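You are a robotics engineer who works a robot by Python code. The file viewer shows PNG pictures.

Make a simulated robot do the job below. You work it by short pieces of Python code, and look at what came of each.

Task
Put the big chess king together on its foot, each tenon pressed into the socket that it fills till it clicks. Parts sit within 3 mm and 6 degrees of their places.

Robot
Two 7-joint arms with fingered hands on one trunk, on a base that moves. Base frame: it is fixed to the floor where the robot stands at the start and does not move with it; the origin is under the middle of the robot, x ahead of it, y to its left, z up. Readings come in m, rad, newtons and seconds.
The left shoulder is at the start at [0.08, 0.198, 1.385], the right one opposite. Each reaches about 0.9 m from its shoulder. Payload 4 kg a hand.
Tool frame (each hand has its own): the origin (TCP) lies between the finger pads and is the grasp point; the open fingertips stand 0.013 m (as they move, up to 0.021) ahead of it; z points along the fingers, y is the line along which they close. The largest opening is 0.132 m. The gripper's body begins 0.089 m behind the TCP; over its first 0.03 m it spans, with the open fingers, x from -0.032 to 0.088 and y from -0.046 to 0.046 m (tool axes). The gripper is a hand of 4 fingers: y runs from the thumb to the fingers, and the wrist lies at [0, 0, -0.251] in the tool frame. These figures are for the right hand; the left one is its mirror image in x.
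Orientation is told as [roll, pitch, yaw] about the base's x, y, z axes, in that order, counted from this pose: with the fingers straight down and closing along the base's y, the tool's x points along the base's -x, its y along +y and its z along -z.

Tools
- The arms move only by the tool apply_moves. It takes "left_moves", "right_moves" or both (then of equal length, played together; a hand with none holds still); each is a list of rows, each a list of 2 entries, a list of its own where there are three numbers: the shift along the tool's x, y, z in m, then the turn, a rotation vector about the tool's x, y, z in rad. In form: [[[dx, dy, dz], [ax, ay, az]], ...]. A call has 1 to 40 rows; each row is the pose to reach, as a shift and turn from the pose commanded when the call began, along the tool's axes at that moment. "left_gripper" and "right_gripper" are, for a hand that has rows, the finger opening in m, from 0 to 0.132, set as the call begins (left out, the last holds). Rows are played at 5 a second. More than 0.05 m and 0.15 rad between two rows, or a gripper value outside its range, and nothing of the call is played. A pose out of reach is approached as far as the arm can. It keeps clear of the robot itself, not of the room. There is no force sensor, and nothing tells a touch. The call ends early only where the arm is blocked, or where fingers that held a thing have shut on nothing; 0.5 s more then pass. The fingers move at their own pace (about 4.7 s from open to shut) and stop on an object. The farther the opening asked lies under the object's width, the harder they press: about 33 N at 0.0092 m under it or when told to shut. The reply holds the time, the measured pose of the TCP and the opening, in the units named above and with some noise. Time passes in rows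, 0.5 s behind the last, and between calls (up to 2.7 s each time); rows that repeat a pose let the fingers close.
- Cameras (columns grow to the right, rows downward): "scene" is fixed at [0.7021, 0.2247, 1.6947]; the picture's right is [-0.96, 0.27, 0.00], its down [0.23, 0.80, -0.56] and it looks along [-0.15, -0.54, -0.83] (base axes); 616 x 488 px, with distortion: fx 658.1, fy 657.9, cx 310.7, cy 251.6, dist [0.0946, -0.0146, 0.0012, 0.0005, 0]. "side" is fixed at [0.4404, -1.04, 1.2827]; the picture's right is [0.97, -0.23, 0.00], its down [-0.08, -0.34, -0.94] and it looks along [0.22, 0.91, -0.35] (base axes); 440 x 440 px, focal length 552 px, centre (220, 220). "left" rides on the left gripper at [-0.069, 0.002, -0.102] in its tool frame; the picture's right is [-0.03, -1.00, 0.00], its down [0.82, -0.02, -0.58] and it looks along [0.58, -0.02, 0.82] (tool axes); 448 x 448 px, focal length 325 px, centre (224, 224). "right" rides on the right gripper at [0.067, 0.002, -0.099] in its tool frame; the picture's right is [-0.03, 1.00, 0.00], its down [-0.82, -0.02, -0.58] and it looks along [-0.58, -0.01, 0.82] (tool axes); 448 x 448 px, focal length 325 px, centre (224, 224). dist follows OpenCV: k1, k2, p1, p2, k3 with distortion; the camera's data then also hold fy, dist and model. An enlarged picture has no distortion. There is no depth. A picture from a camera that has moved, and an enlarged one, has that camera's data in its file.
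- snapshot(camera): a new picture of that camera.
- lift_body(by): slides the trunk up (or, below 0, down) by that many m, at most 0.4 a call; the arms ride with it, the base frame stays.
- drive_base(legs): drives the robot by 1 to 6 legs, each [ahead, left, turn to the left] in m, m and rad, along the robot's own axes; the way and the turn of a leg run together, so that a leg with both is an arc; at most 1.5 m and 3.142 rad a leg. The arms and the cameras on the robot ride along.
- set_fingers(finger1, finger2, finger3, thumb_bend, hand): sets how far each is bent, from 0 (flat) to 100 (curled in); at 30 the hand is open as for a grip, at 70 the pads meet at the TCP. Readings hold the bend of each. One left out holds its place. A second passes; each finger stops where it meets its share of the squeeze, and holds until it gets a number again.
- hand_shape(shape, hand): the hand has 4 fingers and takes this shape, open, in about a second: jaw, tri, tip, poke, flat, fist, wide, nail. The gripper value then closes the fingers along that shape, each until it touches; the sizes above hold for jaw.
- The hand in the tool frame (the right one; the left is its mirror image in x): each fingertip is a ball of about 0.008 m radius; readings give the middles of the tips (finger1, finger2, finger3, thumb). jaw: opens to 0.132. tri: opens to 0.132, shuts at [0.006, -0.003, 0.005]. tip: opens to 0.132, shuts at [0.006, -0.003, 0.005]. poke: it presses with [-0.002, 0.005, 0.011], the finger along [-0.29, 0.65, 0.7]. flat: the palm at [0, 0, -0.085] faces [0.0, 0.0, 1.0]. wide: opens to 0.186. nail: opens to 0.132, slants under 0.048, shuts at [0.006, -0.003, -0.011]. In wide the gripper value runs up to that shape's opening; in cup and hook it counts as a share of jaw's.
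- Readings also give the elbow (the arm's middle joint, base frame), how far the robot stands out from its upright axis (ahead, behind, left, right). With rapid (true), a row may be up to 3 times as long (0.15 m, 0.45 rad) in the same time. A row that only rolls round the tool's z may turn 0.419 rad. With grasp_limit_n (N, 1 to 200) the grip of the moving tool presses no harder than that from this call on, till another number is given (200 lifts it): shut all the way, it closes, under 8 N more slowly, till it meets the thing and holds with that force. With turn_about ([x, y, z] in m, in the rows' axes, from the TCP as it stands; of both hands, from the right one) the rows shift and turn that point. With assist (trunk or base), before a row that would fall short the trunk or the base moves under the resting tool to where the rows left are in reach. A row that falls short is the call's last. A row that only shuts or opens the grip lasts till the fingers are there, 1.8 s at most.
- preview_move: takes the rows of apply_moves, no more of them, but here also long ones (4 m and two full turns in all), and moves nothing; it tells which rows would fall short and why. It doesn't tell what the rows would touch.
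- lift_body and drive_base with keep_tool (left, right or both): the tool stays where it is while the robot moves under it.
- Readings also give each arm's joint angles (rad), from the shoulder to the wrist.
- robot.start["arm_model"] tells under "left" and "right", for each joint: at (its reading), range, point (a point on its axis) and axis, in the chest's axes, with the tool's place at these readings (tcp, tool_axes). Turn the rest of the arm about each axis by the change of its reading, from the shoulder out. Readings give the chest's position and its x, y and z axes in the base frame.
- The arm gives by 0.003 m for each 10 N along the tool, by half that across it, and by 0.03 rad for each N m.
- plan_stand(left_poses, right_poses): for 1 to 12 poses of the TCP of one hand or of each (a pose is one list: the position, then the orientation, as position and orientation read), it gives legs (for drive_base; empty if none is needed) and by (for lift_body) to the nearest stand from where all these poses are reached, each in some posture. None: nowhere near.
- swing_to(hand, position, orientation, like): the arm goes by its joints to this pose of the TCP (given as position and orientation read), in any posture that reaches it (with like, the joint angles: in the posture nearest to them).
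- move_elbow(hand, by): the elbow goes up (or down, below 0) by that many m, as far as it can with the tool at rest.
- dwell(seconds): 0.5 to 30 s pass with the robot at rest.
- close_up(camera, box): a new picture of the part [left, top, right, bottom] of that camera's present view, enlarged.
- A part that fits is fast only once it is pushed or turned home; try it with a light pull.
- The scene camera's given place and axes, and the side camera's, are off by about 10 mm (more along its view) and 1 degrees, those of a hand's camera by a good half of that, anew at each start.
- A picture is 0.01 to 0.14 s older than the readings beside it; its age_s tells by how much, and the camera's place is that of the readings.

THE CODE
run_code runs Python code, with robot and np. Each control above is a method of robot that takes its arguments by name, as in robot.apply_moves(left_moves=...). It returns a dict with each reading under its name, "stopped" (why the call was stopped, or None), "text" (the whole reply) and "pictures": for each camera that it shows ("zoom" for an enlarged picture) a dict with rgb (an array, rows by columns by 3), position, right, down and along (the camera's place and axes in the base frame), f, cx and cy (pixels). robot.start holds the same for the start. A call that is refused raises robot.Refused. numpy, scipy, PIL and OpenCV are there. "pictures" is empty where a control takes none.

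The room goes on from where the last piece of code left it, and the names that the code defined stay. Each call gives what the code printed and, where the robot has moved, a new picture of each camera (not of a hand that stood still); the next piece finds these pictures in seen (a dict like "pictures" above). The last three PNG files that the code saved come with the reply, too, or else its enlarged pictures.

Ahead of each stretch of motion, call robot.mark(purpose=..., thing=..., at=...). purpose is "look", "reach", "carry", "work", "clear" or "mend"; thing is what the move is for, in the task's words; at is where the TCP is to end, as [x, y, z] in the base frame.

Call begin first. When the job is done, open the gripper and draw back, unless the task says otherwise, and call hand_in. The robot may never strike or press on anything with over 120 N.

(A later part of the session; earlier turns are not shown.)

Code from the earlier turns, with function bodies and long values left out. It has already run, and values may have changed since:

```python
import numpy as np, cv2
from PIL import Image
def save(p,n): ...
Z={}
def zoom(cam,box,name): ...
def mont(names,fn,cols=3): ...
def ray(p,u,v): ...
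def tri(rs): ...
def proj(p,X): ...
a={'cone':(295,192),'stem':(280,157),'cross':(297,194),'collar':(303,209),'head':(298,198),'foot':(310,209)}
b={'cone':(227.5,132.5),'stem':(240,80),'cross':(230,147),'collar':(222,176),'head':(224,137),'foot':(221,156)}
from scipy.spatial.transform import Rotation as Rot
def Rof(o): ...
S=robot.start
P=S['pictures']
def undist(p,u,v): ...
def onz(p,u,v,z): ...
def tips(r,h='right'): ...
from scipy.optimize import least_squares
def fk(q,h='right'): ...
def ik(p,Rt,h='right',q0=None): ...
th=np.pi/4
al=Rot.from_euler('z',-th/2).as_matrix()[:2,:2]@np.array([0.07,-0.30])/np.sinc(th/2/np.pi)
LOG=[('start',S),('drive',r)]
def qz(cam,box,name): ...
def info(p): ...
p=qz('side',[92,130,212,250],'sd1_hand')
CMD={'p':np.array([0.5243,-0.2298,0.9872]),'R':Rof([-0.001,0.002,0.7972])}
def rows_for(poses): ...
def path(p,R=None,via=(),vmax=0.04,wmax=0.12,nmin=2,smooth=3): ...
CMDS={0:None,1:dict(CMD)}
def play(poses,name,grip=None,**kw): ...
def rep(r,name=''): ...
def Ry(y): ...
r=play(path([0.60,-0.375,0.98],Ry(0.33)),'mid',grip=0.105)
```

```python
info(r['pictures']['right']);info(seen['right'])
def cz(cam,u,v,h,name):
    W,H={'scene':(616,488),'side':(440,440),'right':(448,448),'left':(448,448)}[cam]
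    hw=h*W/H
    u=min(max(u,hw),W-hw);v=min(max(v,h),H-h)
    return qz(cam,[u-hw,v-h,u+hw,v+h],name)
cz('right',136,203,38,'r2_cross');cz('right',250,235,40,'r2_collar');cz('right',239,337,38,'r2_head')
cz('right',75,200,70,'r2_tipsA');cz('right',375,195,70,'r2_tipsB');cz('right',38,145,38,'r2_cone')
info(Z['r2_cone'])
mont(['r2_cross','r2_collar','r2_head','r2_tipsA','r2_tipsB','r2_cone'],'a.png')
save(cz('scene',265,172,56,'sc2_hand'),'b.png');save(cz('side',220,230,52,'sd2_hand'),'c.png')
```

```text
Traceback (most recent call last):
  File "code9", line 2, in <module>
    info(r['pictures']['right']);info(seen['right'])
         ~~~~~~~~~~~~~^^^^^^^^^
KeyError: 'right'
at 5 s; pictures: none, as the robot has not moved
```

```python
info(seen['right'])
def cz(cam,u,v,h,name):
    W,H={'scene':(616,488),'side':(440,440),'right':(448,448),'left':(448,448)}[cam]
    hw=h*W/H
    u=min(max(u,hw),W-hw);v=min(max(v,h),H-h)
    return qz(cam,[u-hw,v-h,u+hw,v+h],name)
cz('right',136,203,38,'r2_cross');cz('right',250,235,40,'r2_collar');cz('right',239,337,38,'r2_head')
cz('right',75,200,70,'r2_tipsA');cz('right',375,195,70,'r2_tipsB');cz('right',38,145,38,'r2_cone')
info(Z['r2_cone'])
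mont(['r2_cross','r2_collar','r2_head','r2_tipsA','r2_tipsB','r2_cone'],'a.png')
save(cz('scene',265,172,56,'sc2_hand'),'b.png');save(cz('side',220,230,52,'sd2_hand'),'c.png')
```

```text
{'position': array([ 0.5377, -0.3975,  1.0789]), 'right': array([-0.305 ,  0.9524,  0.0062]), 'down': array([0.7799, 0.246 , 0.5757]), 'along': array([ 0.5467,  0.1805, -0.8176]), 'f': 325.0, 'cx': 224.0, 'cy': 224.0, 'age_s': 0.021}
{'position': array([ 0.5377, -0.3975,  1.0789]), 'right': array([-0.305 ,  0.9524,  0.0062]), 'down': array([0.7799, 0.246 , 0.5757]), 'along': array([ 0.5467,  0.1805, -0.8176]), 'f': 1915.8, 'cx': 1320.4, 'cy': 689.7, 'age_s': 0.021, 'cam': 'right', 'stop': 2}
at 5 s; pictures: a.png, b.png, c.png
```

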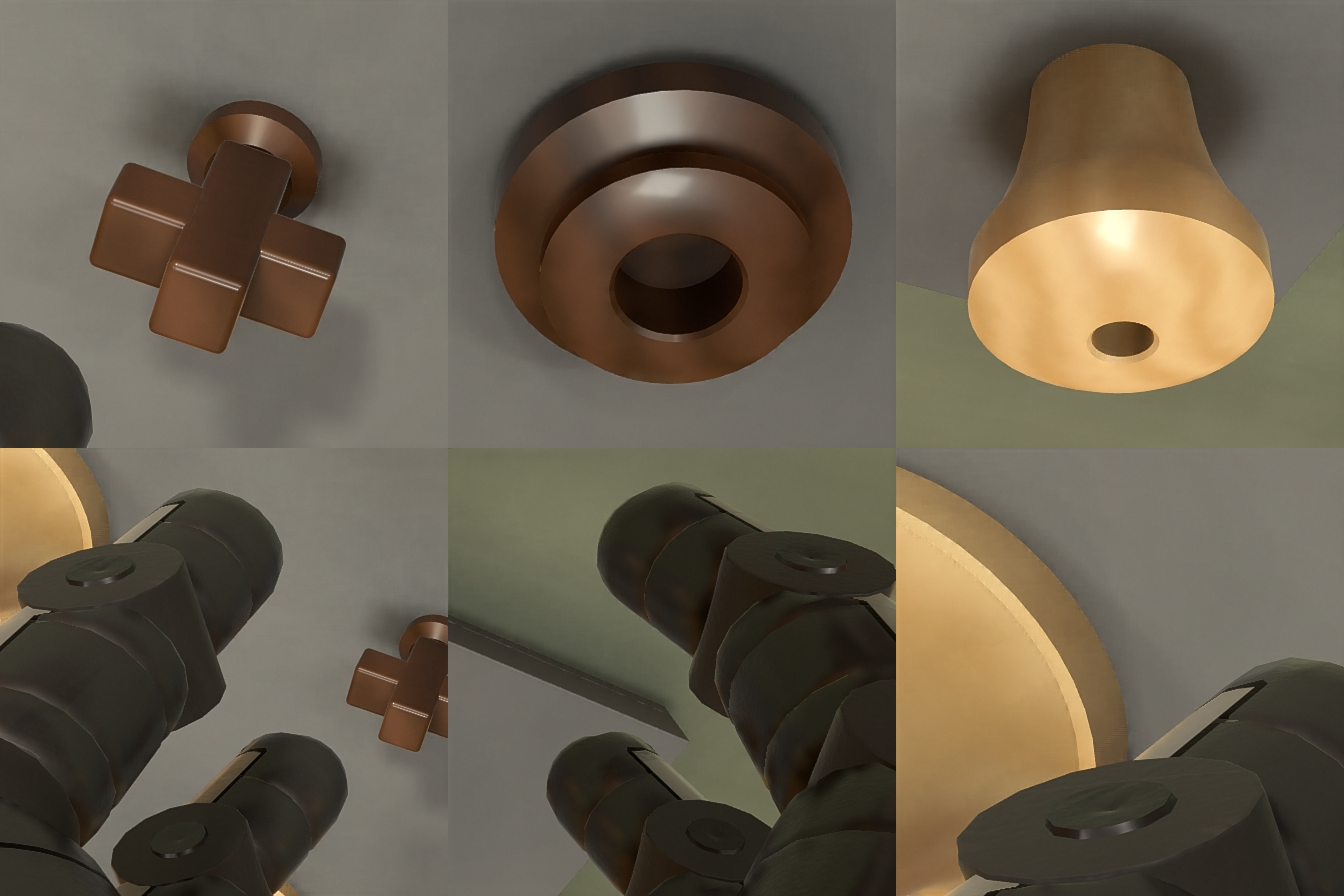

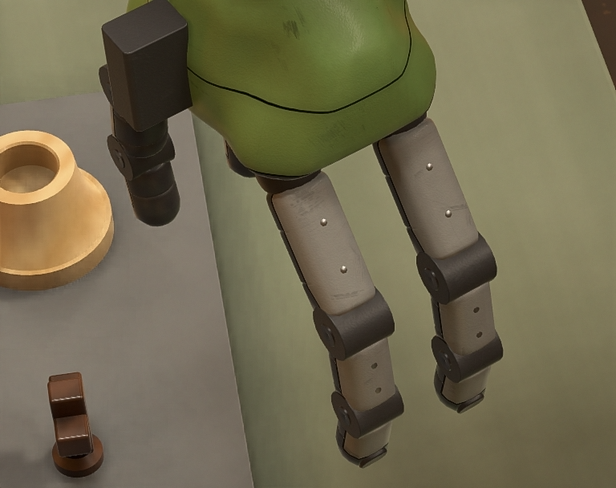

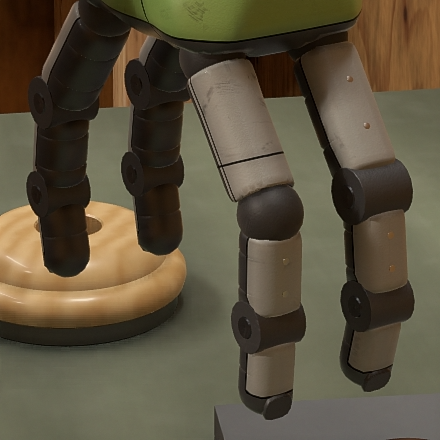

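```python
from scipy.ndimage import map_coordinates, gaussian_filter
def orth(M):
    u,s,v=np.linalg.svd(M);return u@v
def camR(p): return orth(np.array([p['right'],p['down'],p['along']]).T)
HC_t=np.array([0.067,0.002,-0.099]);HC_R=orth(np.array([[-0.0254,0.9997,0],[-0.8162,-0.0208,-0.5773],[-0.5771,-0.0146,0.8165]]).T)
def meas_pose(s):
    r=LOG[s][1];ps=[np.array(r['right_position'])];Rs=[Rof(r['right_orientation'])]
    for p in Z.values():
        if p['cam']=='right' and p['stop']==s:
            R=camR(p)@HC_R.T;Rs.append(R);ps.append(p['position']-R@HC_t);break
    return np.mean(ps,0),orth(np.mean(Rs,0)),len(ps)
def rv(v): return cv2.Rodrigues(np.asarray(v,float))[0]
V={'scene':np.zeros(6),'side':np.zeros(6),'right':np.zeros(6)}
MP={}
def hand(s,V):
    if s not in MP: MP[s]=meas_pose(s)
    p,R,n=MP[s];d=V.get('h%d'%s,np.zeros(6));return p+d[:3],rv(d[3:])@R
def cam(n,V):
    p=Z[n];d=V[p['cam']]
    if p['cam']=='right':
        hp,hR=hand(p['stop'],V);return hp+hR@(HC_t+HC_R@d[:3]),hR@HC_R@rv(d[3:])
    if 'R' not in p:p['R']=camR(p)
    return p['position']+p['R']@d[:3],p['R']@rv(d[3:])
def pj(n,X,V_=None):
    o,R=cam(n,V if V_ is None else V_);c=(np.asarray(X)-o)@R;p=Z[n]
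    return np.stack([p['cx']+p['f']*c[...,0]/c[...,2],p['cy']+p['f']*c[...,1]/c[...,2]],-1)
def rays(n,uv,V_=None):
    o,R=cam(n,V if V_ is None else V_);p=Z[n];uv=np.atleast_2d(uv).astype(float)
    d=np.c_[(uv[:,0]-p['cx'])/p['f'],(uv[:,1]-p['cy'])/p['f'],np.ones(len(uv))]@R.T
    return o,d
def deps(n): 
    p=Z[n];return [p['cam']]+(['h%d'%p['stop']] if p['cam']=='right' else [])
OBS={}
def prior(k,sig,mu=0): OBS['pr_'+k]=([k],lambda V:(V[k]-mu)/np.array(sig))
prior('scene',[.008,.008,.015,.012,.012,.012]);prior('side',[.008,.008,.015,.012,.012,.012]);prior('right',[.006,.006,.012,.008,.008,.008])
def addhand(s):
    k='h%d'%s
    if k not in V:
        V[k]=np.zeros(6);MP[s]=meas_pose(s);n=MP[s][2];prior(k,np.array([.0008]*3+[.0015]*3)/np.sqrt(n))
def add_pt(n,k,uv,sig=1.5):
    if Z[n]['cam']=='right':addhand(Z[n]['stop'])
    OBS[(n,k)]=(deps(n)+[k],lambda V:(pj(n,V[k],V)-uv)/sig)
def tipw(s,i,V):
    hp,hR=hand(s,V);return hp+hR@(np.array(LOG[s][1]['right_fingertips'][i])+V.get('t%d_%d'%(s,i),0))
def add_tip(n,i,uv,sig=3):
    s=Z[n]['stop'];addhand(s);k='t%d_%d'%(s,i)
    if k not in V: V[k]=np.zeros(3);prior(k,[.0004]*3)
    OBS[(n,'tip',i)]=(list(set(deps(n)+['h%d'%s,k])),lambda V:(pj(n,tipw(s,i,V),V)-uv)/sig)
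def solve(it=8,free=None,verbose=True):
    keys=sorted({k for d,_ in OBS.values() for k in d if free is None or k in free});ix={};o=0
    for k in keys: ix[k]=slice(o,o+len(V[k]));o+=len(V[k])
    for _ in range(it):
        H=np.eye(o)*1e-3;g=np.zeros(o);c=0;m=0
        for d,f in OBS.values():
            d=[k for k in d if k in ix]
            if not d: continue
            r0=np.ravel(f(V));J=[];id_=[]
            for k in d:
                for j in range(len(V[k])):
                    V[k][j]+=1e-6;J.append((np.ravel(f(V))-r0)/1e-6);V[k][j]-=1e-6;id_.append(ix[k].start+j)
            J=np.array(J).T;w=1/np.maximum(1,np.abs(r0)/2.5)
            H[np.ix_(id_,id_)]+=J.T@(J*w[:,None]);g[id_]+=J.T@(w*r0);c+=r0@r0;m+=len(r0)
        dx=-np.linalg.solve(H,g)
        for k in keys: V[k]=V[k]+dx[ix[k]]
        if np.abs(dx).max()<2e-6:break
    C=np.sqrt(np.diag(np.linalg.inv(H)));SD.update({k:C[ix[k]] for k in keys})
    if verbose: print('chi2',round(c,1),'n',m,'par',o)
SD={}
def show(*ks):
    for k in ks: print(k,(V[k]*1e3).round(2),'+-',(SD.get(k,0*V[k])*1e3).round(2))
for k in a:
    V[k]=tri([ray(Z['sc_'+k],*a[k]),ray(Z['sd_'+k],*b[k])])[0]
    add_pt('sc_'+k,k,a[k]);add_pt('sd_'+k,k,b[k])
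add_pt('r1_foot','foot',(233.5,299));add_pt('r2_cross','cross',(195,308));add_pt('r2_collar','collar',(231,289));add_pt('r2_head','head',(227,342))
for n,d in {'r_tipsA':{3:(125,125),2:(228,372)},'r_tipsB':{0:(318,112),1:(228,367)},'r2_tipsA':{3:(221,98),2:(295,336)},'r2_tipsB':{0:(212,95),1:(152,334)},
 'sc_rh0':{1:(243,428),0:(329,408),2:(101,158),3:(181,139)},'sd_rh0':{3:(77,385),2:(194,375),0:(117,232),1:(216,225)},
 'sc1_hand':{2:(69,216),1:(495,400),0:(544,313)},'sd1_hand':{0:(47,287),1:(103,265),3:(327,350),2:(376,324)},
 'sc2_hand':{2:(157,203),1:(360,441),0:(459,388)},'sd2_hand':{0:(67,254),1:(160,233),3:(263,391),2:(364,364)}}.items():
    for i,uv in d.items(): add_tip(n,i,uv)
solve()
show('scene','side','right','h0','h1','h2',*a)
for k,(d,f) in OBS.items():
    if not isinstance(k,str):print(k,np.ravel(f(V)).round(1),end='; ')
```

```text
chi2 75.2 n 164 par 90
scene [-6.54  1.24 13.46  6.52  3.52  8.66] +- [3.69 3.94 2.83 4.4  3.99 2.63]
side [ 3.25  9.36 -1.53 -1.16  3.22 -5.78] +- [2.35 2.7  2.38 3.44 2.81 2.9 ]
right [  0.33   5.74 -16.92   1.18  -0.37   0.34] +- [0.83 0.65 0.4  4.17 4.46 2.45]
h0 [-0.03  0.31 -0.17  0.03  0.    0.03] +- [0.49 0.5  0.51 1.05 1.06 1.04]
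h1 [ 0.03 -0.51  0.31  0.09  0.17  0.27] +- [0.44 0.47 0.47 1.04 1.05 1.03]
h2 [-0.04  0.24 -0.08 -0.28 -0.14 -0.06] +- [0.48 0.5  0.5  1.04 1.04 1.02]
cone [ 672.79 -530.93  894.41] +- [0.91 1.01 0.99]
stem [ 790.65 -463.49  927.17] +- [1.05 1.04 1.05]
cross [ 678.97 -421.94  898.31] +- [0.77 0.71 0.83]
collar [ 689.95 -322.61  882.32] +- [0.79 0.75 0.87]
head [ 803.3  -294.71  910.33] +- [1.05 0.92 1.1 ]
foot [609.06 -59.07 879.01] +- [0.88 0.96 1.14]
('sc_cone', 'cone') [-0.4 -0. ]; ('sd_cone', 'cone') [-0.3  0.1]; ('sc_stem', 'stem') [-0.1 -0. ]; ('sd_stem', 'stem') [-0.1  0. ]; ('sc_cross', 'cross') [0.7 1. ]; ('sd_cross', 'cross') [-0.2 -0. ]; ('sc_collar', 'collar') [-0.3 -0.2]; ('sd_collar', 'collar') [ 0.5 -0.3]; ('sc_head', 'head') [0.4 0.1]; ('sd_head', 'head') [0.4 0.1]; ('sc_foot', 'foot') [-0.6 -0. ]; ('sd_foot', 'foot') [-0.4 -0. ]; ('r1_foot', 'foot') [ 0.3 -0.1]; ('r2_cross', 'cross') [-0.6  0.3]; ('r2_collar', 'collar') [ 0.3 -0.4]; ('r2_head', 'head') [0.  0.1]; ('r_tipsA', 'tip', 3) [ 1.2 -0.8]; ('r_tipsA', 'tip', 2) [-0.6 -1.2]; ('r_tipsB', 'tip', 0) [-1.5  0.2]; ('r_tipsB', 'tip', 1) [ 0.7 -1.8]; ('r2_tipsA', 'tip', 3) [-0.8  1.6]; ('r2_tipsA', 'tip', 2) [-0.6 -0.7]; ('r2_tipsB', 'tip', 0) [0.6 2. ]; ('r2_tipsB', 'tip', 1) [1.4 0.6]; ('sc_rh0', 'tip', 1) [-0.   0.4]; ('sc_rh0', 'tip', 0) [-0.4  0.2]; ('sc_rh0', 'tip', 2) [ 0.1 -1. ]; ('sc_rh0', 'tip', 3) [-0.1 -1. ]; ('sd_rh0', 'tip', 3) [0.  0.3]; ('sd_rh0', 'tip', 2) [0.2 0.3]; ('sd_rh0', 'tip', 0) [ 0.2 -0.4]; ('sd_rh0', 'tip', 1) [-0.5 -0.2]; ('sc1_hand', 'tip', 2) [ 0.2 -0.2]; ('sc1_hand', 'tip', 1) [1.1 0.7]; ('sc1_hand', 'tip', 0) [-0.4  1.3]; ('sd1_hand', 'tip', 0) [ 0.5 -0.1]; ('sd1_hand', 'tip', 1) [-0.8  0.1]; ('sd1_hand', 'tip', 3) [-0.3  0. ]; ('sd1_hand', 'tip', 2) [ 0.  -0.1]; ('sc2_hand',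 'tip', 2) [0.3 0.3]; ('sc2_hand', 'tip', 1) [ 0.5 -1.3]; ('sc2_hand', 'tip', 0) [-0.8 -1.5]; ('sd2_hand', 'tip', 0) [0.5 0.6]; ('sd2_hand', 'tip', 1) [-0.1  0.4]; ('sd2_hand', 'tip', 3) [ 0.7 -0. ]; ('sd2_hand', 'tip', 2) [-0.1 -0.6];
at 5 s; pictures: none, as the robot has not moved
```

```python
def circ_res(n,pts,c,r,V_=None,nrm=None):
    # approx. pixel distance of pts to the projected circle
    def F(q):
        o,d=rays(n,q,V_);N=np.array([0,0,1.]) if nrm is None else nrm
        t=((c-o)@N)/(d@N);return np.linalg.norm(o+d*t[:,None]-c,axis=1)-r
    pts=np.atleast_2d(pts).astype(float);m=len(pts);f=F(np.vstack([pts,pts+[.3,0],pts+[0,.3]]))
    return f[:m]/(np.hypot(f[m:2*m]-f[:m],f[2*m:]-f[:m])/.3)
def init_c(n,part,pts,r0=0.015,dz0=0,fixr=None):
    def f(x): return np.r_[circ_res(n,pts,V[part]+[0,0,x[1]],x[0]),[] if fixr is None else (x[0]-fixr)*1e5]
    s=least_squares(f,[fixr or r0,dz0],x_scale=1e-3);return s.x
C={}
C['cone.top']=init_c('sd_cone','cone',[(133,123),(323,141),(234,187),(220,79)])
C['cone.in']=init_c('sd_cone','cone',[(165,130),(289,138),(224,100)])
C['cone.rim']=init_c('sd_cone','cone',[(75,240),(366,262),(232,339)],.03,-.027)
C['cone.bot']=init_c('sd_cone','cone',[(230,377)],.03,-.035,C['cone.rim'][0])
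C['cone.floor']=init_c('sd_cone','cone',[(224,148)],.03,-.012,C['cone.in'][0])
C['stem.top']=init_c('sd_stem','stem',[(182,73),(299,88),(245,107),(234,53)])
C['stem.in']=init_c('sd_stem','stem',[(206,79),(273,86),(238,68)],.007)
C['stem.rim']=init_c('sd_stem','stem',[(124,315),(301,337),(232,373)],.02,-.065)
C['stem.bot']=init_c('sd_stem','stem',[(230,392)],.02,-.07,C['stem.rim'][0])
C['stem.floor']=init_c('sc_stem','stem',[(284,165)],.02,-.012,C['stem.in'][0])
C['collar.up']=init_c('sd_collar','collar',[(141,180),(303,183),(222,221)],.021)
C['collar.in']=init_c('sd_collar','collar',[(185,177),(260,178),(222,161)],.01)
C['collar.up2']=init_c('sd_collar','collar',[(222,236)],.021,-.005,C['collar.up'][0])
C['collar.rim']=init_c('sd_collar','collar',[(114,219),(329,223),(222,270)],.028,-.012)
C['collar.bot']=init_c('sd_collar','collar',[(222,297)],.028,-.02,C['collar.rim'][0])
C['collar.floor']=init_c('r2_collar','collar',[(229,289)],.028,-.012,C['collar.in'][0])
C['head.rim']=init_c('sd_head','head',[(126,156),(321,168),(222,200)],.026,-.007)
C['head.rim2']=init_c('sd_head','head',[(220,219)],.026,-.012,C['head.rim'][0])
C['head.in']=init_c('r2_head','head',[(195,339),(257,340),(227,356)],.005)
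C['head.bot']=init_c('sd_head','head',[(157,302),(268,308),(213,329)],.015,-.05)
C['foot.ch']=init_c('sc_foot','foot',[(247,209),(373,209),(309,149),(311,270)],.016)
C['foot.in']=init_c('sc_foot','foot',[(250,210),(369,210),(309,153)],.015)
C['foot.floor']=init_c('sc_foot','foot',[(309,169)],.015,-.012,C['foot.in'][0])
C['foot.step']=init_c('sc_foot','foot',[(135,230),(483,230),(310,402),(308,62)],.045,-.018)
C['foot.bot']=init_c('sd_foot','foot',[(72,270),(374,265),(225,325)],.05,-.04)
for k,v in C.items(): print(k,(v*1e3).round(2),'z',round(V[k.split('.')[0]][2]+v[1],4))
```

```text
cone.top [18.63  0.25] z 0.8947
cone.in [12.23 -0.59] z 0.8938
cone.rim [ 29.06 -27.02] z 0.8674
cone.bot [ 29.06 -35.97] z 0.8584
cone.floor [ 12.23 -11.99] z 0.8824
stem.top [12.6   0.12] z 0.9273
stem.in [ 7.22 -0.75] z 0.9264
stem.rim [ 19.65 -62.9 ] z 0.8643
stem.bot [ 19.65 -67.89] z 0.8593
stem.floor [  7.22 -11.26] z 0.9159
collar.up [21.   -2.09] z 0.8802
collar.in [ 9.72 -0.74] z 0.8816
collar.up2 [21.   -6.33] z 0.876
collar.rim [ 27.96 -12.24] z 0.8701
collar.bot [ 27.96 -19.96] z 0.8624
collar.floor [  9.72 -11.76] z 0.8706
head.rim [26.15 -6.71] z 0.9036
head.rim2 [ 26.15 -12.29] z 0.898
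head.in [ 5.22 -0.83] z 0.9095
head.bot [ 15.24 -50.28] z 0.8601
foot.ch [16.07  0.13] z 0.8791
foot.in [15.26 -0.79] z 0.8782
foot.floor [ 15.26 -12.26] z 0.8668
foot.step [ 45.24 -13.17] z 0.8658
foot.bot [ 49.91 -37.92] z 0.8411
at 5 s; pictures: none, as the robot has not moved
```

```python
PROF={'cone':([-.0357,-.027,-.0262,-.018,-.009,0],[.029,.029,.0272,.0227,.020,.0186],.0122),
'stem':([-.068,-.063,-.062,-.045,-.025,0],[.0196,.0196,.018,.0155,.0137,.0126],.0072),
'collar':([-.023,-.02,-.0122,-.0085,-.0063,-.0021,0],[.02,.028,.028,.019,.021,.021,.016],.0097),
'head':([-.0503,-.035,-.022,-.0123,-.0067,-.003,0],[.0152,.0165,.020,.0261,.0261,.02,.009],.0052),
'foot':([-.038,-.029,-.023,-.017,-.0132,-.007,-.002,0],[.05,.05,.054,.052,.0452,.042,.035,.03],.0152)}
def visible(part,c0,X,o):
    zs,rs,ri=PROF[part];d=o-X;d/=np.linalg.norm(d,axis=1)[:,None]
    Q=X[:,None]+d[:,None]*np.arange(.002,.09,.0005)[None,:,None]-c0
    rr=np.hypot(Q[...,0],Q[...,1]);z=Q[...,2]
    ins=(z>zs[0])&(z<-.0003)&(rr<np.interp(z,zs,rs)-.0002)&~((z>-.013)&(rr<ri+.0003))
    return ~ins.any(1)
def edges(n,uv,nr,w=3,thr=2.5):
    p=Z[n]
    if 'g' not in p: p['g']=gaussian_filter(np.sqrt(p['rgb'].astype(float))*16,(.8,.8,0))
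    s=np.arange(-w-1,w+1.01,.25);tg=np.c_[-nr[:,1],nr[:,0]]
    I=0
    for t in(-1.5,0,1.5):
        Q=uv[:,None]+nr[:,None]*s[None,:,None]+tg[:,None]*t
        I=I+np.stack([map_coordinates(p['g'][...,c],[Q[...,1]-.5,Q[...,0]-.5],order=1,mode='nearest') for c in range(3)],-1)/3
    G=np.linalg.norm(I[:,4:]-I[:,:-4],axis=2);s=s[2:-2];j=G.argmax(1);H,W=p['rgb'].shape[:2]
    ok=(j>1)&(j<len(s)-2)&(G.max(1)>thr)&(uv[:,0]>4)&(uv[:,1]>4)&(uv[:,0]<W-4)&(uv[:,1]<H-4)
    Gw=np.maximum(G-.7*G.max(1)[:,None],0)*(np.abs(s[None]-s[j][:,None])<1.5)
    return uv+nr*((Gw*s).sum(1)/(Gw.sum(1)+1e-9))[:,None],ok
def ring(c,r,m=72,R=None):
    t=np.arange(m)*2*np.pi/m;q=np.c_[r*np.cos(t),r*np.sin(t),0*t];return c+(q if R is None else q@R.T)
EP={}
def ppose(k,V):
    v=V[k];return v[:3],(np.eye(3) if len(v)==3 else rv([v[3],v[4],0]))
def add_circ(n,ck,pk=None,w=3,sig=1.2,thr=5,mask=None,tol=0.8):
    part=ck.split('.')[0];pk=pk or part
    if Z[n]['cam']=='right':addhand(Z[n]['stop'])
    c0,R=ppose(pk,V);c=c0+R[:,2]*V[ck][1];X=ring(c,V[ck][0],R=R);uv=pj(n,X)
    tg=np.roll(uv,-1,0)-np.roll(uv,1,0);tg/=np.linalg.norm(tg,axis=1)[:,None];nr=np.c_[tg[:,1],-tg[:,0]]
    e,ok=edges(n,uv,nr,w,thr);ok&=visible(part,c0,X,cam(n,V)[0])
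    if mask is not None: ok&=mask(n,X)
    if ok.sum()<8: OBS.pop((n,ck),None);EP.pop((n,ck),None);return
    d=((e-uv)*nr).sum(1);A=np.c_[nr,np.ones(len(nr))]
    x=least_squares(lambda x:np.r_[(A@x-d)[ok],.05*x],np.zeros(3),loss='soft_l1',f_scale=.2).x
    ok&=np.abs(A@x-d)<tol
    if ok.sum()<8: OBS.pop((n,ck),None);EP.pop((n,ck),None);return
    pts=e[ok];EP[(n,ck)]=pts
    def f(V):
        c0,R=ppose(pk,V);return circ_res(n,pts,c0+R[:,2]*V[ck][1],V[ck][0],V,R[:,2])/sig
    OBS[(n,ck)]=(deps(n)+[pk,ck],f)
def overlay(n,sc=1):
    im=cv2.resize(Z[n]['rgb'].astype(np.uint8),None,fx=sc,fy=sc,interpolation=cv2.INTER_CUBIC)
    for (m,ck),pts in EP.items():
        if m==n:
            for u,v in pts*sc: cv2.circle(im,(int(u),int(v)),1,(0,255,255),-1)
    return im
def omont(names,fn,cols=3,sc=1):
    ims=[overlay(n,sc) for n in names];H=max(i.shape[0] for i in ims);W=max(i.shape[1] for i in ims)
    out=np.zeros((H*((len(ims)+cols-1)//cols),W*min(cols,len(ims)),3),np.uint8)
    for i,im in enumerate(ims): out[i//cols*H:i//cols*H+im.shape[0],i%cols*W:i%cols*W+im.shape[1]]=im
    Image.fromarray(out).save(fn)
for k,v in C.items(): V[k]=v.copy();prior(k,[.002,.002],v.copy())
prior('cone.top',[.002,1e-5],[.0186,0]);prior('stem.top',[.002,1e-5],[.0126,0])
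for k in('collar','head','foot'): prior(k+'.in',[.002,1e-5],[C[k+'.in'][0],-.0008])
USE={'cone':['top','in','rim','bot'],'stem':['top','in','rim','bot'],'collar':['up','in','rim','bot'],'head':['rim','in','bot'],'foot':['ch','in','step']}
views=[(c+k,k) for k in USE for c in('sc_','sd_')]+[('r1_foot','foot'),('r2_collar','collar'),('r2_head','head'),('r_parts0','collar'),('r2_cone','cone')]
for n,k in views: 
    if (n,k) in OBS: d,f=OBS[(n,k)];OBS[(n,k)]=(d,lambda V,f=f:f(V)/2)
for w in(3,1.5):
    for n,k in views:
        for c in USE[k]:
            if n=='r2_cone' and c not in('rim','bot'):continue
            add_circ(n,k+'.'+c,w=w if c not in('in','ch') else 1.5)
    solve()
show('scene','side','right','h0','h1','h2',*a,*[k+'.'+c for k in USE for c in USE[k]])
print({k:round(float(np.sqrt(np.mean(OBS[k][1](V)**2))*1.2),2) for k in EP})
omont([n for n,k in views if n[:2]=='sc'],'a.png');omont([n for n,k in views if n[:2]=='sd'],'b.png');omont([n for n,k in views if n[0]=='r'],'c.png')
```

```text
chi2 201.3 n 2626 par 140
chi2 240.4 n 2814 par 140
scene [-9.5   7.59 16.25 13.68  6.78  6.83] +- [1.33 0.88 2.03 0.83 1.32 1.64]
side [ 4.45 10.69  0.03  0.16  1.44 -4.3 ] +- [1.57 0.78 1.81 0.81 1.85 0.91]
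right [  0.03   6.03 -17.37   3.26   1.72  -0.29] +- [0.34 0.27 0.34 1.19 1.61 1.67]
h0 [ 0.26  0.3  -0.06  0.15 -0.02  0.36] +- [0.45 0.44 0.41 1.01 0.9  0.91]
h1 [ 0.1  -0.72  0.18  0.01  0.17  0.15] +- [0.41 0.4  0.4  0.97 1.   0.98]
h2 [-0.42  0.44 -0.03 -0.3  -0.12 -0.2 ] +- [0.43 0.43 0.39 0.96 0.89 0.9 ]
cone [ 672.25 -531.16  894.69] +- [0.74 0.72 0.52]
stem [ 789.85 -463.4   926.86] +- [0.85 0.76 0.49]
cross [ 678.42 -421.77  898.28] +- [0.66 0.59 0.57]
collar [ 689.4  -322.21  882.15] +- [0.6  0.53 0.52]
head [ 802.79 -294.12  910.27] +- [0.8  0.69 0.51]
foot [608.75 -59.41 879.69] +- [0.65 0.71 0.55]
cone.top [18.5  0. ] +- [0.05 0.01]
cone.in [12.19 -0.78] +- [0.04 0.05]
cone.rim [ 28.97 -26.98] +- [0.07 0.09]
cone.bot [ 28.97 -35.94] +- [0.09 0.13]
stem.top [12.51  0.  ] +- [0.04 0.01]
stem.in [ 7.15 -0.72] +- [0.03 0.05]
stem.rim [ 19.5  -62.93] +- [0.06 0.16]
stem.bot [ 19.45 -67.93] +- [0.08 0.19]
collar.up [20.97 -2.03] +- [0.05 0.05]
collar.in [ 9.73 -0.8 ] +- [0.03 0.01]
collar.rim [ 27.93 -12.04] +- [0.06 0.06]
collar.bot [ 27.79 -20.19] +- [0.09 0.1 ]
head.rim [25.96 -7.07] +- [0.06 0.05]
head.in [ 5.17 -0.8 ] +- [0.02 0.01]
head.bot [ 15.01 -50.96] +- [0.06 0.14]
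foot.ch [16.01  0.  ] +- [0.05 0.07]
foot.in [15.17 -0.8 ] +- [0.05 0.01]
foot.step [ 44.83 -14.14] +- [0.11 0.1 ]
{('sc_cone', 'cone.top'): 0.15, ('sc_cone', 'cone.in'): 0.2, ('sc_cone', 'cone.rim'): 0.1, ('sc_cone', 'cone.bot'): 0.1, ('sd_cone', 'cone.top'): 0.15, ('sd_cone', 'cone.in'): 0.28, ('sd_cone', 'cone.rim'): 0.16, ('sd_cone', 'cone.bot'): 0.16, ('sc_stem', 'stem.top'): 0.19, ('sc_stem', 'stem.in'): 0.3, ('sc_stem', 'stem.rim'): 0.12, ('sc_stem', 'stem.bot'): 0.17, ('sd_stem', 'stem.top'): 0.17, ('sd_stem', 'stem.in'): 0.5, ('sd_stem', 'stem.rim'): 0.13, ('sd_stem', 'stem.bot'): 0.15, ('sc_collar', 'collar.up'): 0.24, ('sc_collar', 'collar.in'): 0.55, ('sc_collar', 'collar.rim'): 0.15, ('sc_collar', 'collar.bot'): 0.36, ('sd_collar', 'collar.up'): 0.23, ('sd_collar', 'collar.in'): 0.65, ('sd_collar', 'collar.rim'): 0.19, ('sd_collar', 'collar.bot'): 0.14, ('sc_head', 'head.rim'): 0.18, ('sc_head', 'head.in'): 0.31, ('sc_head', 'head.bot'): 0.16, ('sd_head', 'head.rim'): 0.18, ('sd_head', 'head.in'): 0.58, ('sd_head', 'head.bot'): 0.18, ('sc_foot', 'foot.ch'): 0.09, ('sc_foot', 'foot.in'): 0.25, ('sc_foot', 'foot.step'): 0.12, ('sd_foot', 'foot.ch'): 0.22, ('sd_foot', 'foot.in'): 0.53, ('sd_foot', 'foot.step'): 0.18, ('r1_foot', 'foot.ch'): 0.24, ('r1_foot', 'foot.in'): 0.25, ('r1_foot', 'foot.step'): 0.21, ('r2_collar', 'collar.up'): 0.21, ('r2_collar', 'collar.in'): 0.46, ('r2_collar', 'collar.rim'): 0.21, ('r2_collar', 'collar.bot'): 0.36, ('r2_head', 'head.rim'): 0.09, ('r2_head', 'head.in'): 0.35, ('r2_head', 'head.bot'): 0.13, ('r_parts0', 'collar.up'): 0.26, ('r_parts0', 'collar.in'): 0.52, ('r_parts0', 'collar.rim'): 0.22, ('r_parts0', 'collar.bot'): 0.32}
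at 5 s; pictures: a.png, b.png, c.png
```

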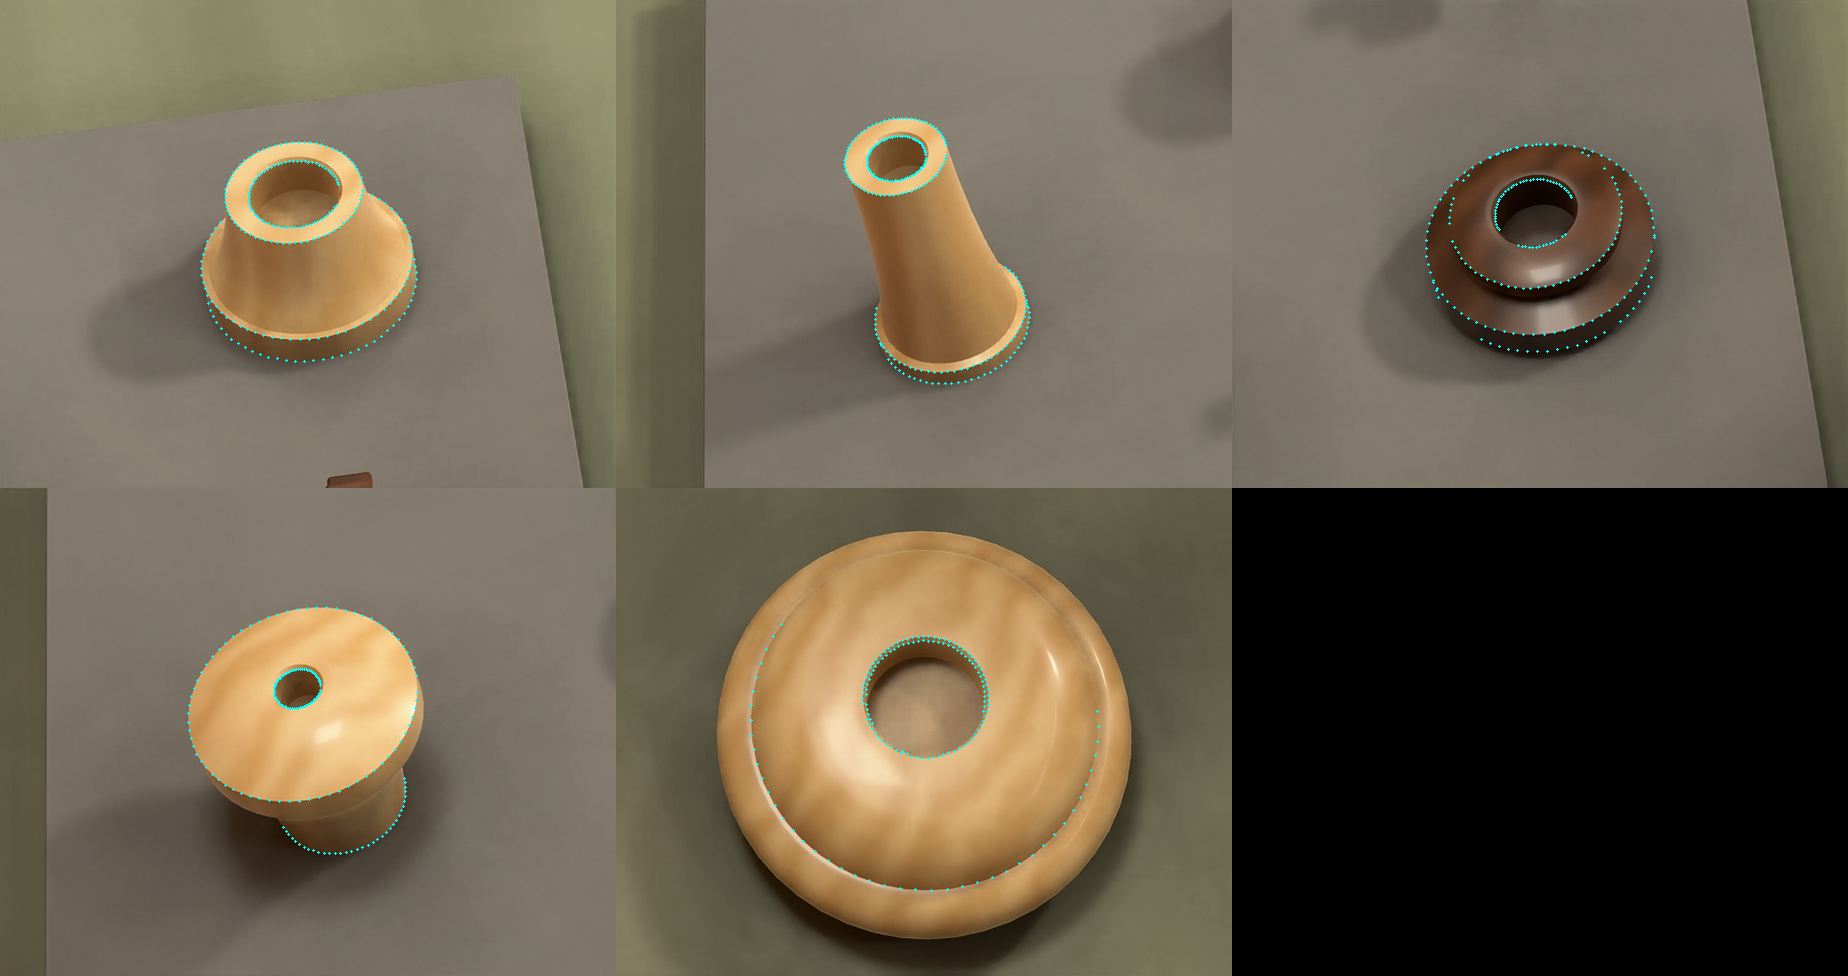

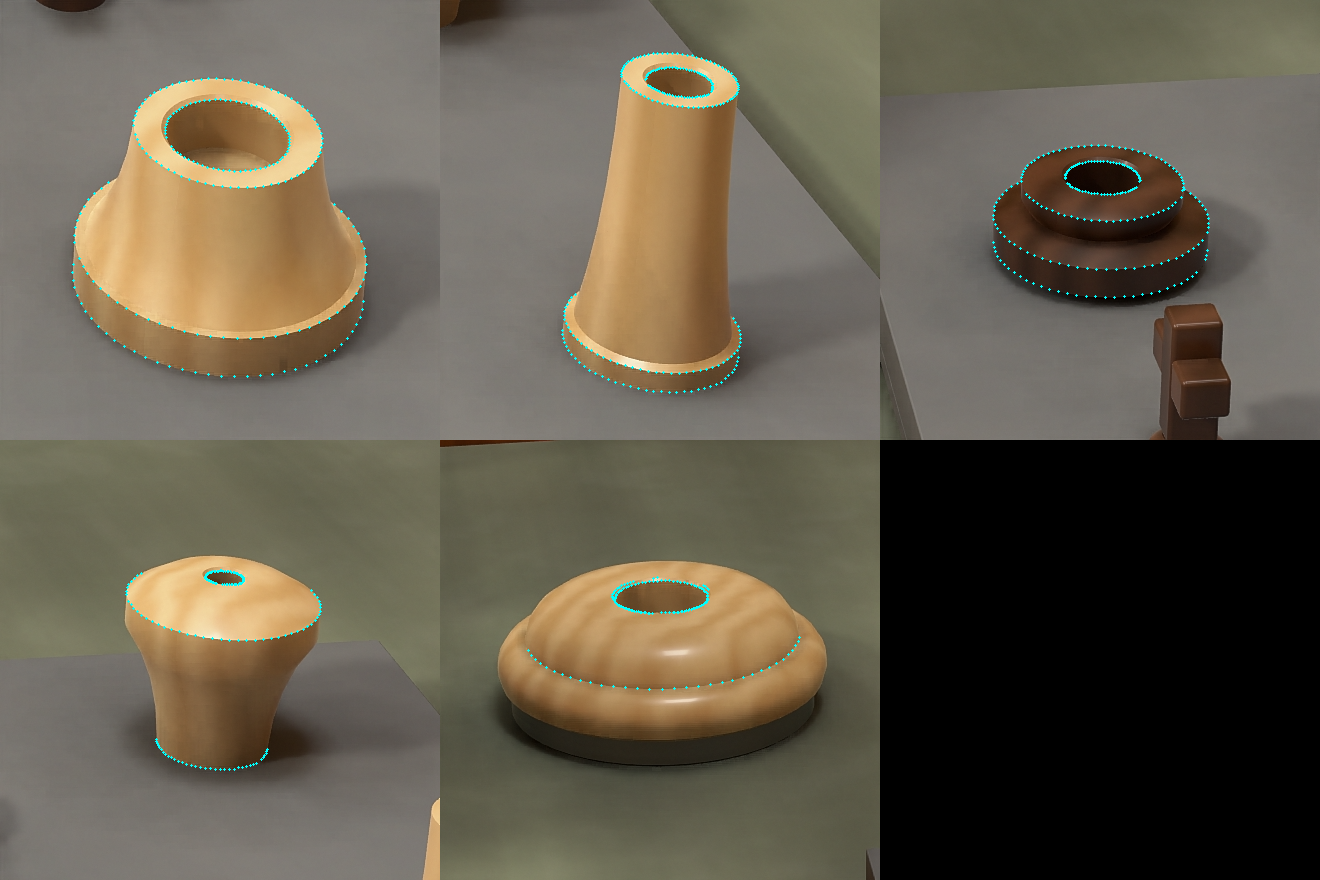

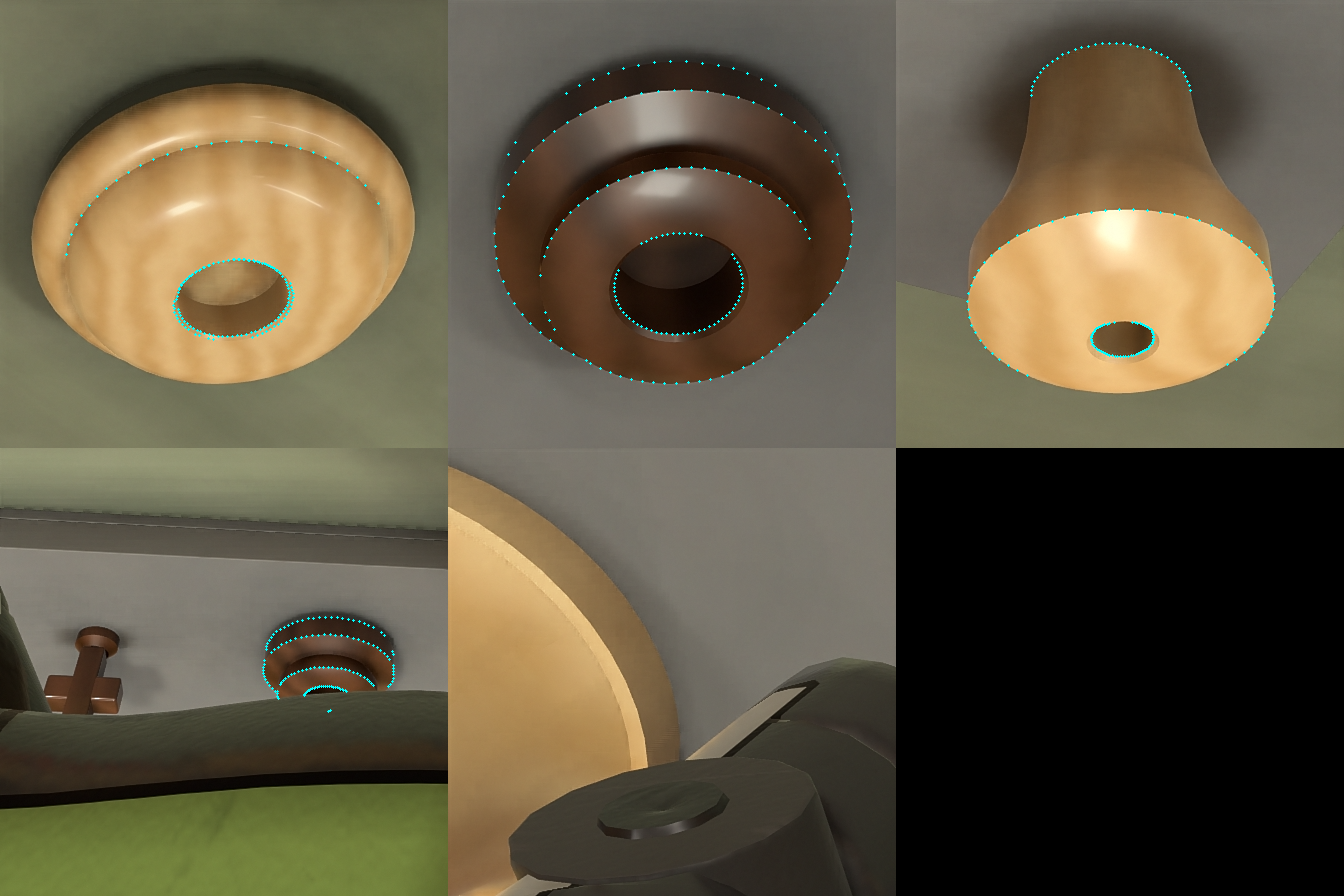

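```python
HT={'cone':.036,'stem':.068,'collar':.023,'head':.051}
V['board']=np.array([.859])
for k in HT: OBS['onboard'+k]=([k,'board'],lambda V,k=k:(V[k][2]-HT[k]-V['board'])/1e-4)
solve();show('board',*a)
c=V['cone']
robot.mark(purpose='reach',thing='lowest body part of the chess king',at=[float(c[0]),float(c[1]),0.8925])
r=play(path([c[0],c[1],0.8925],Ry(0),via=[[c[0],c[1],0.975],[c[0],c[1],0.93]],vmax=0.035),'at cone',grip=0.06)
def zpart(camn,X,rad,name):
    # enlarged picture around world point X
    r_=robot.snapshot(camera=camn);p=r_['pictures'][camn];p['cam']=camn;p['stop']=len(LOG)-1;Z['_f']=p
    if camn=='right': addhand(p['stop'])
    o,R=cam('_f',V);q=(np.asarray(X)-o)@R;x,y=q[:2]/q[2];k=1
    if 'dist' in p: r2=x*x+y*y;k=1+p['dist'][0]*r2+p['dist'][1]*r2*r2
    h=max(rad*p['f']/q[2],p['rgb'].shape[0]/12+.3)
    out=cz(camn,p['cx']+p['f']*x*k,p['cy']+p['f']*y*k,h,name);del Z['_f'];return out
```

```text
chi2 247.4 n 2818 par 141
board [858.98] +- [0.5]
cone [ 672.36 -531.3   894.88] +- [0.7  0.67 0.5 ]
stem [ 790.02 -463.51  926.94] +- [0.76 0.74 0.49]
cross [ 678.49 -421.86  898.28] +- [0.62 0.58 0.56]
collar [ 689.48 -322.27  882.03] +- [0.54 0.53 0.5 ]
head [ 802.96 -294.16  910.08] +- [0.7  0.69 0.5 ]
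foot [608.76 -59.33 879.26] +- [0.63 0.64 0.51]
3 at cone t 7.8 stopped: None | cmd [ 0.6724 -0.5313  0.8925] pos [0.6744, -0.5326, 0.8916] diff mm [ 2.  -1.3 -0.9] ori [0.0, -0.002, 0.003] w 0.0599
   tips [[0.0177, 0.0381, 0.0047], [-0.0184, 0.0379, 0.0043], [-0.0177, -0.038, 0.0052], [0.0175, -0.0382, 0.0055]] bend [52.0, 52.0, 52.0, 52.0] q [1.171, -0.021, 0.688, 1.133, 2.334, 2.253, 0.384] chest [0.0738, -0.2948, 1.3883]
    ["right joints allow a turn about the tool's z of: [2.618, -3.491]"]
at 8 s; pictures: scene, right, side
```

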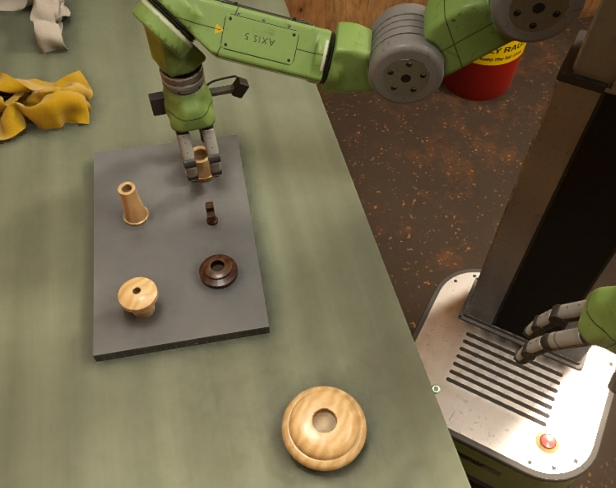

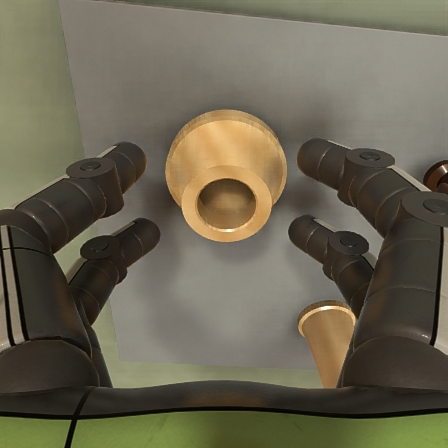

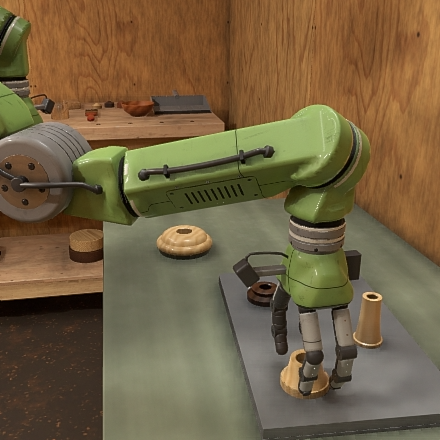

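```python
zpart('right',V['cone']-[0,0,.015],.036,'r3_cone');zpart('right',V['stem']-[0,0,.06],.03,'r3_stem')
cz('right',125,195,65,'r3_tipsA');cz('right',320,195,65,'r3_tipsB')
zpart('side',V['cone']-[0,0,.005],.055,'sd3');zpart('scene',V['cone']-[0,0,.005],.055,'sc3')
for w in (8,2):
    for c in USE['cone']: add_circ('r3_cone','cone.'+c,w=w)
    for c in ['rim','bot']: add_circ('r3_stem','stem.'+c,w=w)
    solve()
show('right','h3','cone','foot')
hp,hR=hand(3,V);print('hand',hp,'cmd diff',(hp-CMD['p'])*1e3,'cone in tool',hR.T@(V['cone']-hp)*1e3)
def drawtips(n,im,sc=1):
    s=Z[n]['stop'];o,R=cam(n,V)
    for i in range(4):
        X=tipw(s,i,V);d=X-o;d/=np.linalg.norm(d);e1=np.cross(d,[0,0,1.]);e1/=np.linalg.norm(e1);e2=np.cross(d,e1)
        for u,v in pj(n,ring(X,.008,40,np.c_[e1,e2,d]))*sc: cv2.circle(im,(int(u),int(v)),1,(255,0,0),-1)
    return im
def omont(names,fn,cols=3,sc=1,tips=False):
    ims=[overlay(n,sc) for n in names]
    if tips: ims=[drawtips(n,im,sc) for n,im in zip(names,ims)]
    H=max(i.shape[0] for i in ims);W=max(i.shape[1] for i in ims)
    out=np.zeros((H*((len(ims)+cols-1)//cols),W*min(cols,len(ims)),3),np.uint8)
    for i,im in enumerate(ims): out[i//cols*H:i//cols*H+im.shape[0],i%cols*W:i%cols*W+im.shape[1]]=im
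    Image.fromarray(out).save(fn)
omont(['r3_cone','r3_stem','sd3','r3_tipsA','r3_tipsB','sc3'],'a.png',tips=True)
```

```text
chi2 329.5 n 3036 par 147
chi2 254.1 n 3079 par 147
right [ -0.03   6.15 -17.43   4.09   2.11  -1.38] +- [0.28 0.24 0.3  0.92 1.22 1.36]
h3 [-0.47 -0.09 -0.08 -0.16  0.41 -0.26] +- [0.42 0.43 0.35 0.9  0.83 0.74]
cone [ 672.97 -531.15  894.83] +- [0.49 0.46 0.42]
foot [608.61 -59.1  879.21] +- [0.57 0.59 0.44]
hand [ 0.67413619 -0.53280676  0.89163054] cmd diff [ 1.77969491 -1.50595037 -0.86946353] cone in tool [ 1.15101752  1.65686482 -3.20428794]
at 8 s; pictures: a.png
```

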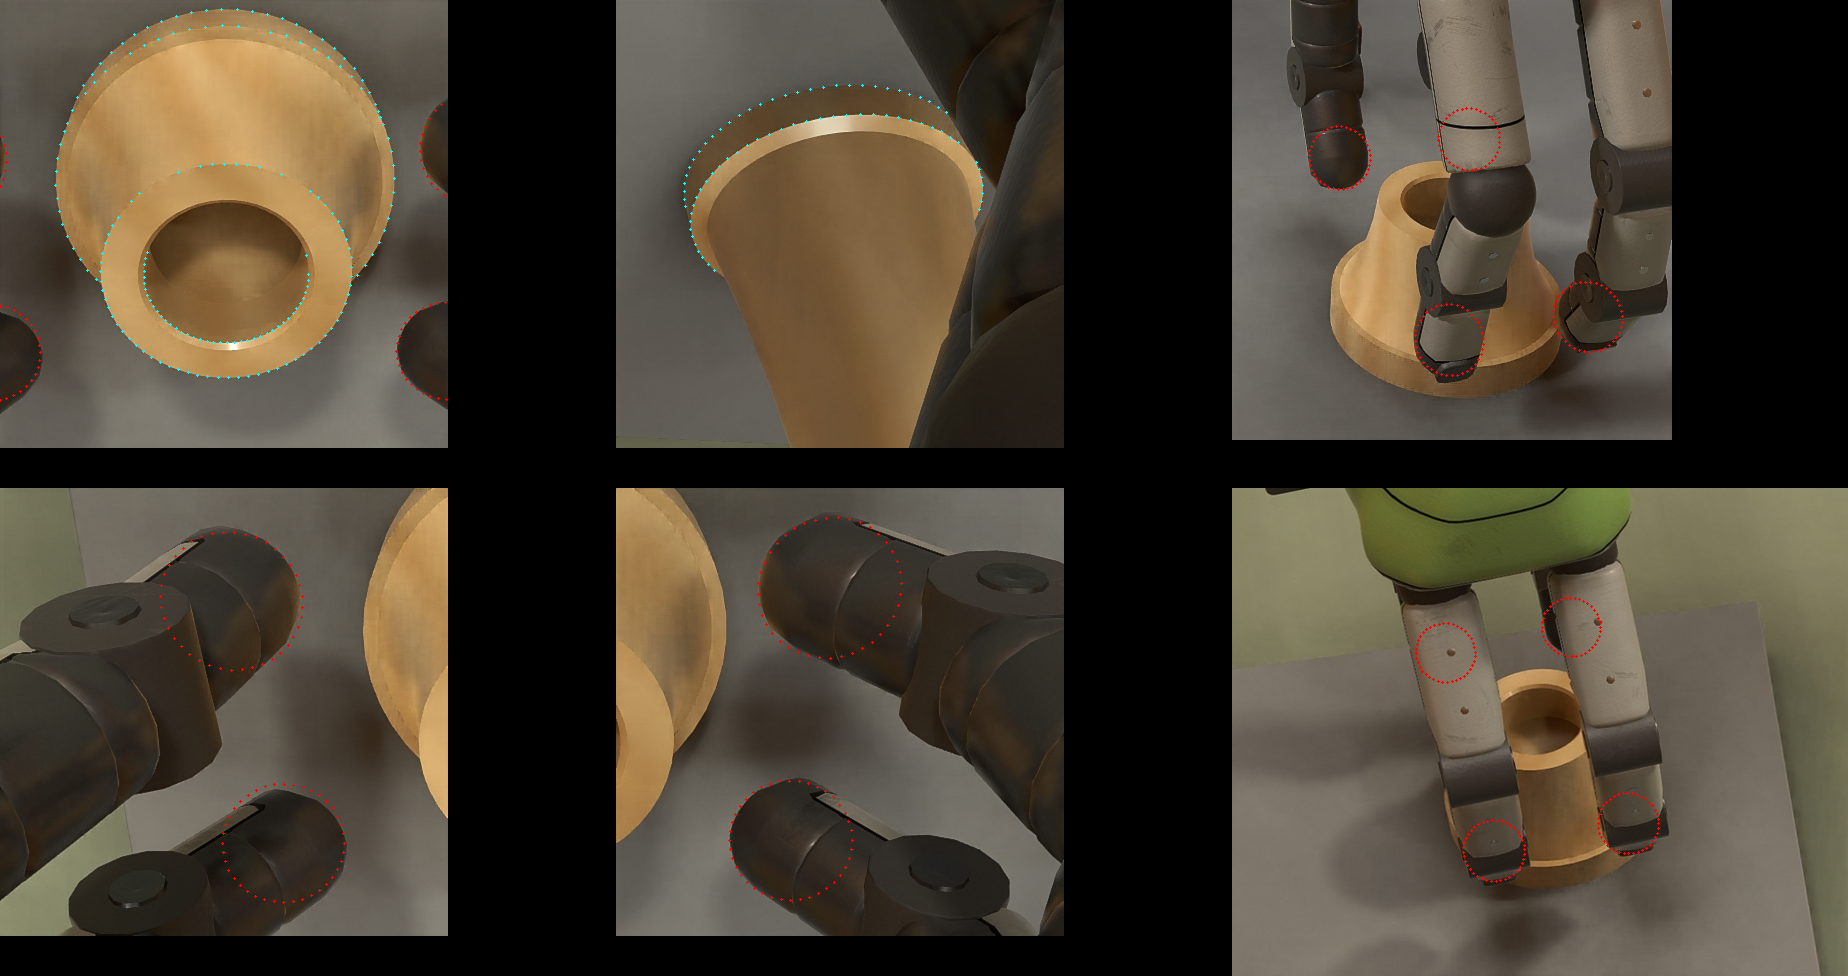

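```python
d=V['cone']-hp;d[2]=0
p=CMD['p']+d
r=play([(p,CMD['R'])]*6,'grip cone',grip=0.019)
def fitpart(part,pk,views,init,circles=None,ws=(6,2),free_extra=(),thr=5):
    V[pk]=np.r_[init,np.zeros(5-len(init))];prior(pk,[.01,.01,.01,.1,.1],V[pk].copy())
    for w in ws:
        for n in views:
            for c in (circles or {}).get(n,USE[part]): add_circ(n,part+'.'+c,pk,w=w,thr=thr)
        solve(free=[pk,*free_extra],verbose=False)
    print(pk,(V[pk]*1e3).round(2),'+-',(SD[pk]*1e3).round(2),{k:(len(EP[k]),round(float(np.sqrt(np.mean(OBS[k][1](V)**2))*1.2),2)) for k in EP if k[0] in views and k[1].startswith(part)})
def intool(pk,s):
    hp,hR=hand(s,V);c,R=ppose(pk,V);return hR.T@(c-hp),hR.T@R[:,2]
zpart('right',V['cone']-[0,0,.015],.038,'r4_cone');zpart('right',V['stem']-[0,0,.06],.03,'r4_stem')
fitpart('cone','cone4',['r4_cone'],V['cone'])
print([(x*1e3).round(2) for x in intool('cone4',4)])
omont(['r4_cone'],'a.png',tips=True)
```

```text
4 grip cone t 9.5 stopped: None | cmd [ 0.6712 -0.5296  0.8925] pos [0.675, -0.5309, 0.892] diff mm [ 3.8 -1.3 -0.5] ori [0.002, -0.002, 0.003] w 0.0234
   tips [[0.0177, 0.017, 0.0043], [-0.0176, 0.0185, 0.0039], [-0.0174, -0.018, 0.0037], [0.0199, -0.0138, 0.0031]] bend [65.0, 65.0, 65.0, 64.0] q [1.169, -0.026, 0.691, 1.134, 2.332, 2.258, 0.382] chest [0.0733, -0.2946, 1.3883]
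    ["right joints allow a turn about the tool's z of: [2.618, -3.491]"]
cone4 [ 674.24 -530.84  895.09   14.83  -18.32] +- [0.15 0.03 0.24 6.3  6.15] {('r4_cone', 'cone.top'): (49, 0.44), ('r4_cone', 'cone.in'): (59, 0.35)}
[array([-0.07,  0.04, -3.11]), array([  16.07,  -12.38, -999.79])]
at 9 s; pictures: scene, right, side, a.png
```

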